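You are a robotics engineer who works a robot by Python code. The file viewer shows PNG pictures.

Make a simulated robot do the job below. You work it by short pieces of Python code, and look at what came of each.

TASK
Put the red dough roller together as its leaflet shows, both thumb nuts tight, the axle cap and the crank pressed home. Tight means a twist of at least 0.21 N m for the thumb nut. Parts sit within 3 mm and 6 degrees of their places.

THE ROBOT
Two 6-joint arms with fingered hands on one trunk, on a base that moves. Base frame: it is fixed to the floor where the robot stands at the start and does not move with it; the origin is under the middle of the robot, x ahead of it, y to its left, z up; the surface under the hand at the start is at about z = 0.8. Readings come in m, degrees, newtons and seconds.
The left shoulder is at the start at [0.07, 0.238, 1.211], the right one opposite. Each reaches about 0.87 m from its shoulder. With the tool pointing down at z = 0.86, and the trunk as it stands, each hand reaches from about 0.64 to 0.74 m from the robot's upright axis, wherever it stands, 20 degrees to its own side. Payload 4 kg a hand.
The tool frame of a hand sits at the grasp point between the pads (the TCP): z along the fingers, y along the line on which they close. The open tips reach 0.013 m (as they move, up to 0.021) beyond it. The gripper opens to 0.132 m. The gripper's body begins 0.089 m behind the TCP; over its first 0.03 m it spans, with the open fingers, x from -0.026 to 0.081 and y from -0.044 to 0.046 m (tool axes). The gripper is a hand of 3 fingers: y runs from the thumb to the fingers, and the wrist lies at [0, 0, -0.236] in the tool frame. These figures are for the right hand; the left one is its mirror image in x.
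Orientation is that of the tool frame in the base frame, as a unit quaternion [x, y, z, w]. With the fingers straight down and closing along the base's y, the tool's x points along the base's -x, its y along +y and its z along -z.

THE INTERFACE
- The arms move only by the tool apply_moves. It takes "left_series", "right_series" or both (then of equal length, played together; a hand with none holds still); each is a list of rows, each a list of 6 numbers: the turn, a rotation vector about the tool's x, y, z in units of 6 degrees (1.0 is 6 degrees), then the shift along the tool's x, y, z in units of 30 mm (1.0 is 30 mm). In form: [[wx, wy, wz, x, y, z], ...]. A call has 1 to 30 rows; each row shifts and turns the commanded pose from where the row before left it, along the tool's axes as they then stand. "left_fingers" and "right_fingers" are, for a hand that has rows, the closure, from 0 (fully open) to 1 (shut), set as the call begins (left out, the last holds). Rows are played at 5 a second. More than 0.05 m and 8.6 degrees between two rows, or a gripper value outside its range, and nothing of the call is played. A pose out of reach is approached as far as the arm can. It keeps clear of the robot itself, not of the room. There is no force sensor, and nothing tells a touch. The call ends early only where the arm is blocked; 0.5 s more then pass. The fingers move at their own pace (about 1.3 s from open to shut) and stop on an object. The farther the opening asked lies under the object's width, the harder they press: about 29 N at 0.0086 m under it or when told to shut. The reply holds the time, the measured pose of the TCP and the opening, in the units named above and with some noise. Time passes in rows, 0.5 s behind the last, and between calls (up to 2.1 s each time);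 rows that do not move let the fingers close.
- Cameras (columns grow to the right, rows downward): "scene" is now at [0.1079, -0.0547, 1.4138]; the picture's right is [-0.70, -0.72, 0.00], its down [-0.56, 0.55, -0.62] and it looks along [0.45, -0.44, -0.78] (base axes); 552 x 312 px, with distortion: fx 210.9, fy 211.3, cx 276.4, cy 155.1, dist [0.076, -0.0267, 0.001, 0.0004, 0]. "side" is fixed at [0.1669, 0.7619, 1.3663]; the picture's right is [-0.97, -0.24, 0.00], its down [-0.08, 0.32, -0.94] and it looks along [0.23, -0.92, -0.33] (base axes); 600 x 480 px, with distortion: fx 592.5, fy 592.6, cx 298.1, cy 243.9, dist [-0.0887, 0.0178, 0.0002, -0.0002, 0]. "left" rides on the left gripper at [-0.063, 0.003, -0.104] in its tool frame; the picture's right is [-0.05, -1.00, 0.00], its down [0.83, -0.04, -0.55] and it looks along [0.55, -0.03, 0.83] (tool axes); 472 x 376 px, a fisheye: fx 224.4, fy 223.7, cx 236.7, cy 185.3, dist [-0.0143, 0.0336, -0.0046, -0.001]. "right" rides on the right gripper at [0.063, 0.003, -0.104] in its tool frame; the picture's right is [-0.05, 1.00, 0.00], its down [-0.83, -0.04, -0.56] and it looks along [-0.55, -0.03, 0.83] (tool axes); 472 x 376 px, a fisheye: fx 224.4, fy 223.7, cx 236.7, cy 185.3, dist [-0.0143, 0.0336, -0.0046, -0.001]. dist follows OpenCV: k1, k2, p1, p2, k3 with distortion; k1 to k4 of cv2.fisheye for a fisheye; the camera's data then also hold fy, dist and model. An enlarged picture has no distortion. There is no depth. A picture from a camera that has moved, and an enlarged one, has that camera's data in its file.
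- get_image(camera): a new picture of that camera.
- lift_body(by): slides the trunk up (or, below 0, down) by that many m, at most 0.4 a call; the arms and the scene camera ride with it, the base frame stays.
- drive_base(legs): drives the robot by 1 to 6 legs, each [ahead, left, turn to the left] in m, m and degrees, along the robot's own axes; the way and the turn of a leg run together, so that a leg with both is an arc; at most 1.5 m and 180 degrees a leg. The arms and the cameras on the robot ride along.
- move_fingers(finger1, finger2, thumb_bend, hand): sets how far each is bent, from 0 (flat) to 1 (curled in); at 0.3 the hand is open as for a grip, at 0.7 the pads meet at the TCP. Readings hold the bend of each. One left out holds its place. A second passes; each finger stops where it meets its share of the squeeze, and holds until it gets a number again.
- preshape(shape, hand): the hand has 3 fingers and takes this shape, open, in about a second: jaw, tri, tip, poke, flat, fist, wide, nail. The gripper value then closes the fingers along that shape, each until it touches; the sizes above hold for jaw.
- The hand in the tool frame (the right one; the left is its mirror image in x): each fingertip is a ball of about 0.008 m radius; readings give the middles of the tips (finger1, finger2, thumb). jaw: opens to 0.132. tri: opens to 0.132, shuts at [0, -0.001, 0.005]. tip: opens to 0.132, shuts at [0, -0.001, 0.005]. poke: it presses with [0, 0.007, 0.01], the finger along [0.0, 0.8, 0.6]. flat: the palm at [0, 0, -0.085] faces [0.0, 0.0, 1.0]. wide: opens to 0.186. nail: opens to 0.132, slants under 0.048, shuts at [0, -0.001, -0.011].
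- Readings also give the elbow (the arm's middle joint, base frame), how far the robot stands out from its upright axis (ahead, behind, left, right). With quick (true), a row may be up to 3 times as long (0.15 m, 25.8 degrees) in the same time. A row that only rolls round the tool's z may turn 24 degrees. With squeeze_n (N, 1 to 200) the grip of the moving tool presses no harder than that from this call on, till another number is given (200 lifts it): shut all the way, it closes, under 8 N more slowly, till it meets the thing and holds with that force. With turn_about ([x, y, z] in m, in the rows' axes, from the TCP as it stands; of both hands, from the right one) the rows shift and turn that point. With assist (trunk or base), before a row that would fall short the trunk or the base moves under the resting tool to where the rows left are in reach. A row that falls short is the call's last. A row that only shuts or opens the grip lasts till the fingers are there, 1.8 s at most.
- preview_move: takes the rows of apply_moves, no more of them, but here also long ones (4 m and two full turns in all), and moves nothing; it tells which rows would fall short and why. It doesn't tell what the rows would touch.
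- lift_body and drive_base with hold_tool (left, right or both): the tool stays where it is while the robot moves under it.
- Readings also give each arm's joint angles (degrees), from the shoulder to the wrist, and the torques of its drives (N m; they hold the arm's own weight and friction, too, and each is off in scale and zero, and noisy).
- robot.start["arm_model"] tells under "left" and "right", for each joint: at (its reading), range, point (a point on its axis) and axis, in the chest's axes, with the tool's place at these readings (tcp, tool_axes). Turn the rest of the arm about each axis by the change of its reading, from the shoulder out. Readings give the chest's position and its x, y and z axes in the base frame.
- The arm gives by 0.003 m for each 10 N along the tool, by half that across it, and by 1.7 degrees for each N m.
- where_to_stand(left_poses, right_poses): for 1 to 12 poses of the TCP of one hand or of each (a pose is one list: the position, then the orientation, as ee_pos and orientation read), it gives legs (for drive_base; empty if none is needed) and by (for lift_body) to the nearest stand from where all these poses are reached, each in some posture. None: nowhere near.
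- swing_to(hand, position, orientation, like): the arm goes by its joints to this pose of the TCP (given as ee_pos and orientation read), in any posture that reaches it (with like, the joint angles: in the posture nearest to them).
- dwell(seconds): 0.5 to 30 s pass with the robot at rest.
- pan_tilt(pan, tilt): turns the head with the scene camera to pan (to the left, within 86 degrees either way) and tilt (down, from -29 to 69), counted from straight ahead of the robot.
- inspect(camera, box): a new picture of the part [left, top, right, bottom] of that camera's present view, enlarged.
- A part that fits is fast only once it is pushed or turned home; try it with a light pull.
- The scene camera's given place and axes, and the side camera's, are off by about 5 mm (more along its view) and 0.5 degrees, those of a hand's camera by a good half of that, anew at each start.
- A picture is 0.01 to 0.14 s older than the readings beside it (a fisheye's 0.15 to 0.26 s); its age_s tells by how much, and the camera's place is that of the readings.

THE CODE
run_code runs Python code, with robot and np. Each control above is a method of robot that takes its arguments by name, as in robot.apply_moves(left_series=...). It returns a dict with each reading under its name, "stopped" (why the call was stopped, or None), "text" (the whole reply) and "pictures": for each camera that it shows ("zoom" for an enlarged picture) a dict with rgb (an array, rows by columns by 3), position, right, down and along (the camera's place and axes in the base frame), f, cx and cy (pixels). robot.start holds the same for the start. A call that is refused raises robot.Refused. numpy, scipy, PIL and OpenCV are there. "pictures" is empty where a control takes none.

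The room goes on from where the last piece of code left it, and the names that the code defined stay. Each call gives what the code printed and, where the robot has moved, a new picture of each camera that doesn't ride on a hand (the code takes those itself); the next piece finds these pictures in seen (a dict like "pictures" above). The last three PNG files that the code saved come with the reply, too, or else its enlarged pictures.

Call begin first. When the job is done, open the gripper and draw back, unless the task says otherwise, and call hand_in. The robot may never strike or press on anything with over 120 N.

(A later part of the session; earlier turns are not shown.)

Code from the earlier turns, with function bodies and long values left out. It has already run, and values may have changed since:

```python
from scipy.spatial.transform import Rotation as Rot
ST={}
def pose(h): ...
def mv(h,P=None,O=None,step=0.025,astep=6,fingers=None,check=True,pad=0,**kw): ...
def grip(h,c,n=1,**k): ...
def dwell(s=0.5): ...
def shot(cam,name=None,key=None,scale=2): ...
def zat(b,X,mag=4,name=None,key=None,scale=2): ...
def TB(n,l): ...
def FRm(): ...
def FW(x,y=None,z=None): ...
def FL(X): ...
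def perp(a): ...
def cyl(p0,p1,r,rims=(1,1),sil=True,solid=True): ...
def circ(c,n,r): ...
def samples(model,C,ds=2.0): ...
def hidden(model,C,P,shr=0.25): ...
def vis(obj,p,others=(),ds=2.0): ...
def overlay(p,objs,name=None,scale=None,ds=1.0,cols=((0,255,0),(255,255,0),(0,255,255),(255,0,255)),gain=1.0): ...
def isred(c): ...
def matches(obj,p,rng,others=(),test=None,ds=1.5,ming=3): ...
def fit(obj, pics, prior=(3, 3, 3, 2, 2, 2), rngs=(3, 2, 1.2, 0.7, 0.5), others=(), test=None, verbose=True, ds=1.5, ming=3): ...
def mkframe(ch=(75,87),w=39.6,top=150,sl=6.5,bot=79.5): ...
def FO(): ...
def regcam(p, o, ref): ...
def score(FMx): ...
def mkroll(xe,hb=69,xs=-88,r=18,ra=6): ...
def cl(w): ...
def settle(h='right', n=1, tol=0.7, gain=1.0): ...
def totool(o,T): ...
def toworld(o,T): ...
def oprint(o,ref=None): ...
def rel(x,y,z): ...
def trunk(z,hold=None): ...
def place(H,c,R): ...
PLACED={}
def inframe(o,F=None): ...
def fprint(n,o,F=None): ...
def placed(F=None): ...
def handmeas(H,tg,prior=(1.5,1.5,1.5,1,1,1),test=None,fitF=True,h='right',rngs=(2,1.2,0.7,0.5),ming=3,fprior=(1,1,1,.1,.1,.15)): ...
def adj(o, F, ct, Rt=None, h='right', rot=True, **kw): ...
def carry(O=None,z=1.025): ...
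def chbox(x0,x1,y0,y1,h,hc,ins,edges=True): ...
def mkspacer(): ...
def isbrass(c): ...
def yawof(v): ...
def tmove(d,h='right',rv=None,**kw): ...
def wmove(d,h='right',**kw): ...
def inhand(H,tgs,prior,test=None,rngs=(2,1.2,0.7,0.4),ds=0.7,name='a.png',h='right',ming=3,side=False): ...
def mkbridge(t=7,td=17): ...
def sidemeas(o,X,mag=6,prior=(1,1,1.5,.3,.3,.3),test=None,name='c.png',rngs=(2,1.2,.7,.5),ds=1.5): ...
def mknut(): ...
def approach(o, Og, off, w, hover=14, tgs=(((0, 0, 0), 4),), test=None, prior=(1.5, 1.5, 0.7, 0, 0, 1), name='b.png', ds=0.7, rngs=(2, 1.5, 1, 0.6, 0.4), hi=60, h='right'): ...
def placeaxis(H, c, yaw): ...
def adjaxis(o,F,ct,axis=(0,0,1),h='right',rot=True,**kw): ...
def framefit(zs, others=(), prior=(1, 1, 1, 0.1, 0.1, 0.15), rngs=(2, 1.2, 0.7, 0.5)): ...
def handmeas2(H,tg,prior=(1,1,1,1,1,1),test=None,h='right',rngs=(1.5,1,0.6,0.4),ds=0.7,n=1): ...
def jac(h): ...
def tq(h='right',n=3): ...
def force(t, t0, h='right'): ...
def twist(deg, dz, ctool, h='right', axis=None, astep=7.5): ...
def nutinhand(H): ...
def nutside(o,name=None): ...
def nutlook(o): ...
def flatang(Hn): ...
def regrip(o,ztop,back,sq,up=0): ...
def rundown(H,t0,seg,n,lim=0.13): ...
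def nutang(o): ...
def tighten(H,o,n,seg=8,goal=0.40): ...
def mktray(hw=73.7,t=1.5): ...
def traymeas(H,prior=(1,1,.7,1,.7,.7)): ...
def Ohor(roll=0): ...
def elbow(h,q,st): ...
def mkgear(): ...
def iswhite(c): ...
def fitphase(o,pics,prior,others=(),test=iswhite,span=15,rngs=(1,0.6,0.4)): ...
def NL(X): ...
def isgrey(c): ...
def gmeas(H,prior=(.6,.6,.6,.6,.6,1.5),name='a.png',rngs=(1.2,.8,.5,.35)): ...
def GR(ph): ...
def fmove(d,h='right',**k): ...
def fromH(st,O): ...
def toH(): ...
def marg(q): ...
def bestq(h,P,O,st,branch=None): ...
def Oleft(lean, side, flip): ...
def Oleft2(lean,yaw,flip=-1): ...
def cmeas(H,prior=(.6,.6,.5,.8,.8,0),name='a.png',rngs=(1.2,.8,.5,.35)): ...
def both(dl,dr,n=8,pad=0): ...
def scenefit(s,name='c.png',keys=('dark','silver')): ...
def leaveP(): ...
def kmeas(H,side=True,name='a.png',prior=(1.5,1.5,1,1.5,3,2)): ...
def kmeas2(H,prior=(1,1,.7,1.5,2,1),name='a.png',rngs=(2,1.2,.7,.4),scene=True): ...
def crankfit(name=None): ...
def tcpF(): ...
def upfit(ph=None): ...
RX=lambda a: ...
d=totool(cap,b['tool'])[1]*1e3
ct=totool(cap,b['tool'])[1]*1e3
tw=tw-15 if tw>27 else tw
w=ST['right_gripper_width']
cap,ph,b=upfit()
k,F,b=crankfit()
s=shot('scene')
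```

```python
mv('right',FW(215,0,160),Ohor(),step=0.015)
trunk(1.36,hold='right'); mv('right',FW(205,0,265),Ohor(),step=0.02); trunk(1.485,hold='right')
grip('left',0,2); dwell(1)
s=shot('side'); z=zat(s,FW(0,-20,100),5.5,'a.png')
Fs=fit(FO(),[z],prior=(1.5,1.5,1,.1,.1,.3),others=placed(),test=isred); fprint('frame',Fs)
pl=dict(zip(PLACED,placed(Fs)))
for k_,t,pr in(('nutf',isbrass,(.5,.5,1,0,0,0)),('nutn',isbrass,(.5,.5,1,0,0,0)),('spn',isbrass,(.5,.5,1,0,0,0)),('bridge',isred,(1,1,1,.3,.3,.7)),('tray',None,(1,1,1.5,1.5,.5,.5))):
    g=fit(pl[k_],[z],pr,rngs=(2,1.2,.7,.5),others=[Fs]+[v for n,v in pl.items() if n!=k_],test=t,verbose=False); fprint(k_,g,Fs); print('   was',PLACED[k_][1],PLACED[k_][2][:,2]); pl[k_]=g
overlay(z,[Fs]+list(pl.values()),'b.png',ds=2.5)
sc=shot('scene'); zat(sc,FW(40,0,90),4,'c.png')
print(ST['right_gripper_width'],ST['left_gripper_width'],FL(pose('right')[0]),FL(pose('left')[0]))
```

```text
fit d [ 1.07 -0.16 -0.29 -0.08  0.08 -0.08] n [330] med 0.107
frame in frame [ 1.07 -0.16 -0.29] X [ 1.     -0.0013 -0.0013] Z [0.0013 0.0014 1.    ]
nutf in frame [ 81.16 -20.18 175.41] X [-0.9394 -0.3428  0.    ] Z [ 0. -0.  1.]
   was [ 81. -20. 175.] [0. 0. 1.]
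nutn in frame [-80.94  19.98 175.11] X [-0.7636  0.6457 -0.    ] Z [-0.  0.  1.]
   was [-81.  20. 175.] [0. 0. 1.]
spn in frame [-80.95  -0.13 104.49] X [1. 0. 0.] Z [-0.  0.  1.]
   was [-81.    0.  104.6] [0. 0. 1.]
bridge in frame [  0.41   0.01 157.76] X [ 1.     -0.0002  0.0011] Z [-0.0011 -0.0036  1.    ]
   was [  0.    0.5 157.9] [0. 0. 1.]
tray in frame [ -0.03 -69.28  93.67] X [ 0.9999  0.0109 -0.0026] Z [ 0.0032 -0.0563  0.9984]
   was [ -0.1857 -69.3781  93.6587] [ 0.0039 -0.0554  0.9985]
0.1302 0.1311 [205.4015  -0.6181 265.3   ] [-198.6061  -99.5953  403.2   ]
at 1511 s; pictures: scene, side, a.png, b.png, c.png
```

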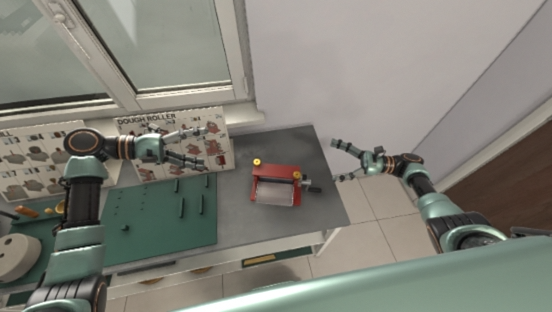

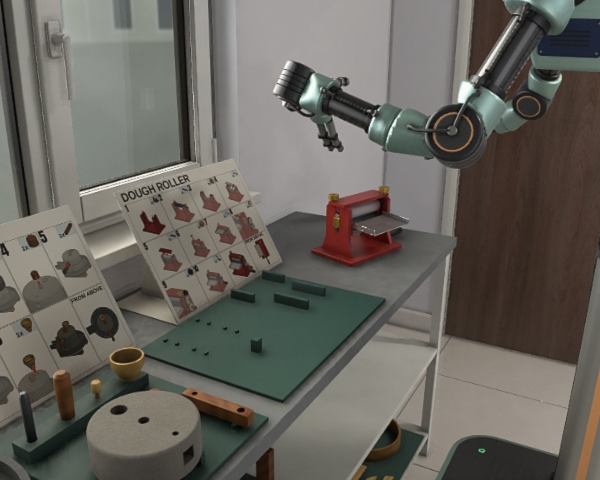

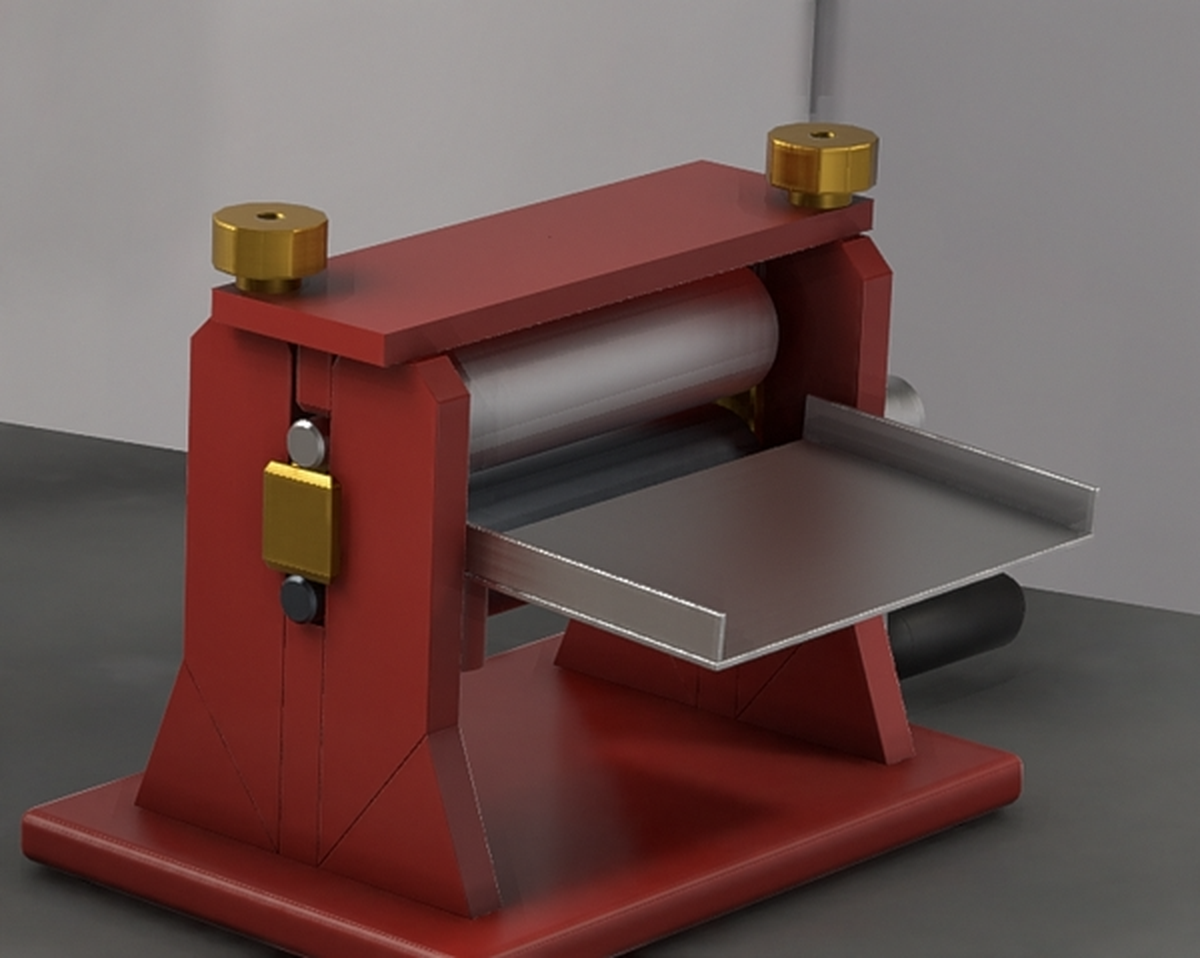

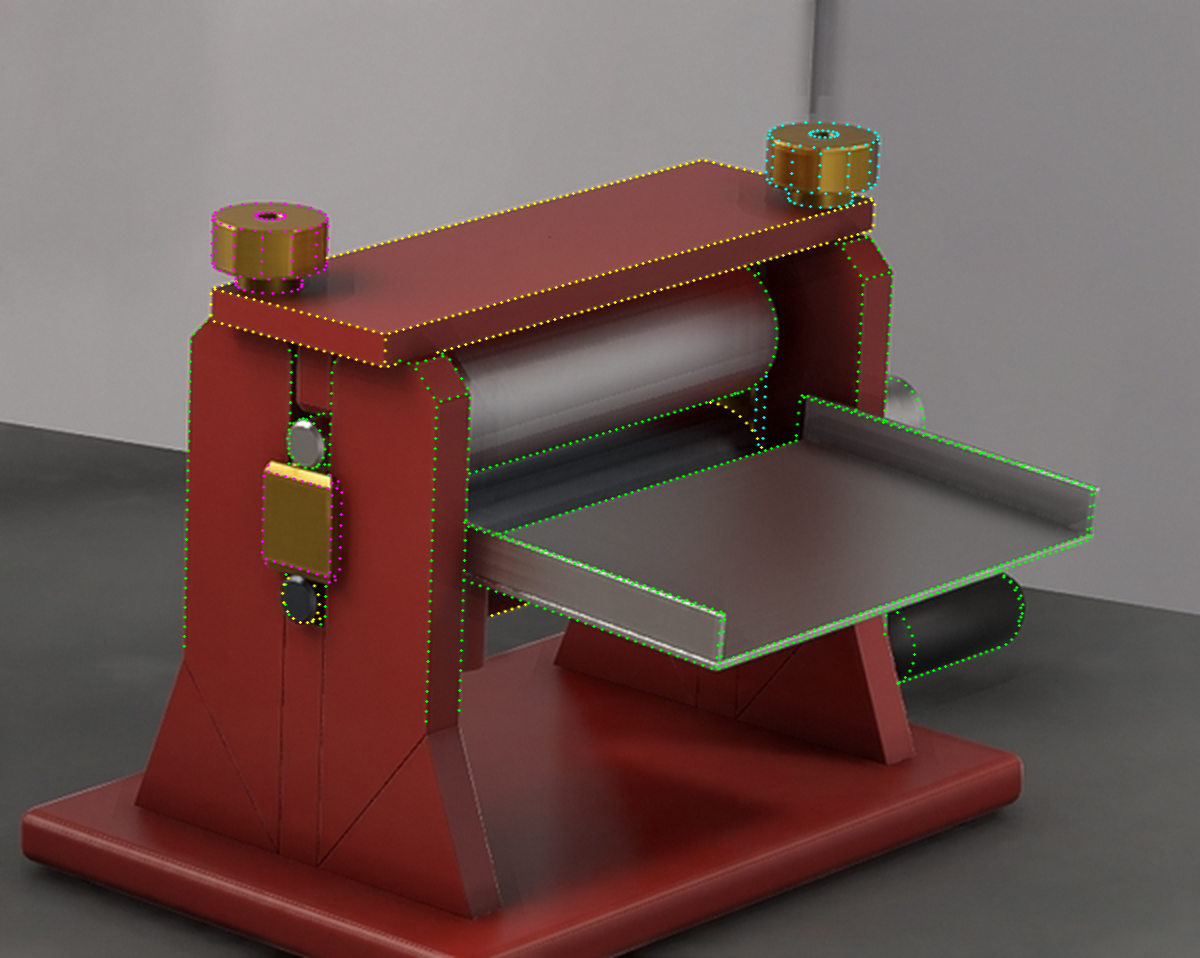

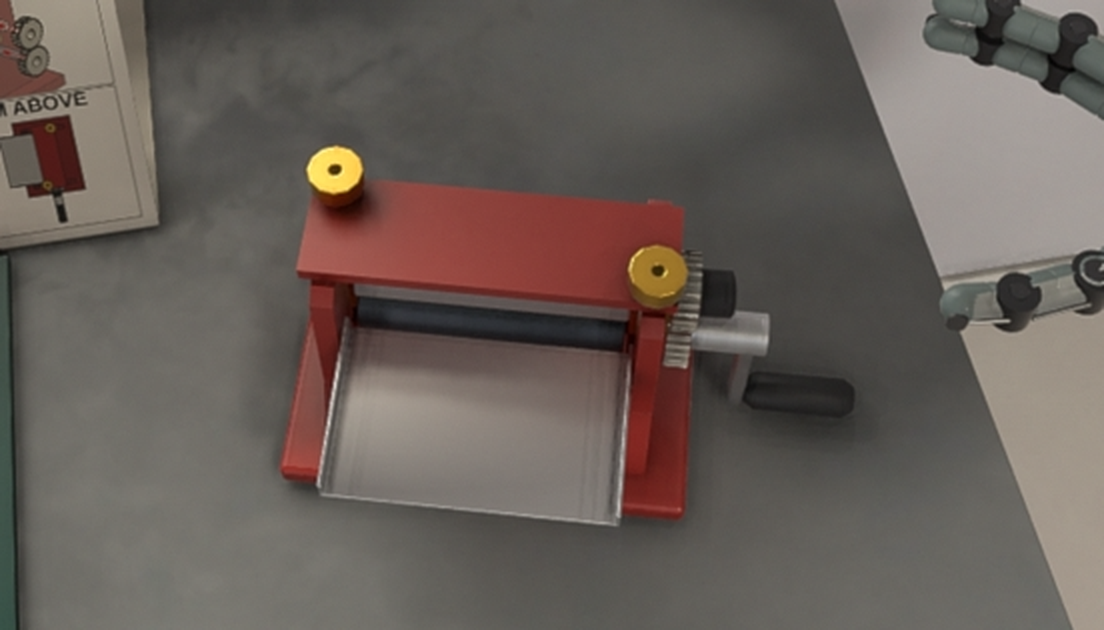

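Request:
hand_in()

```text
Handed in.
```

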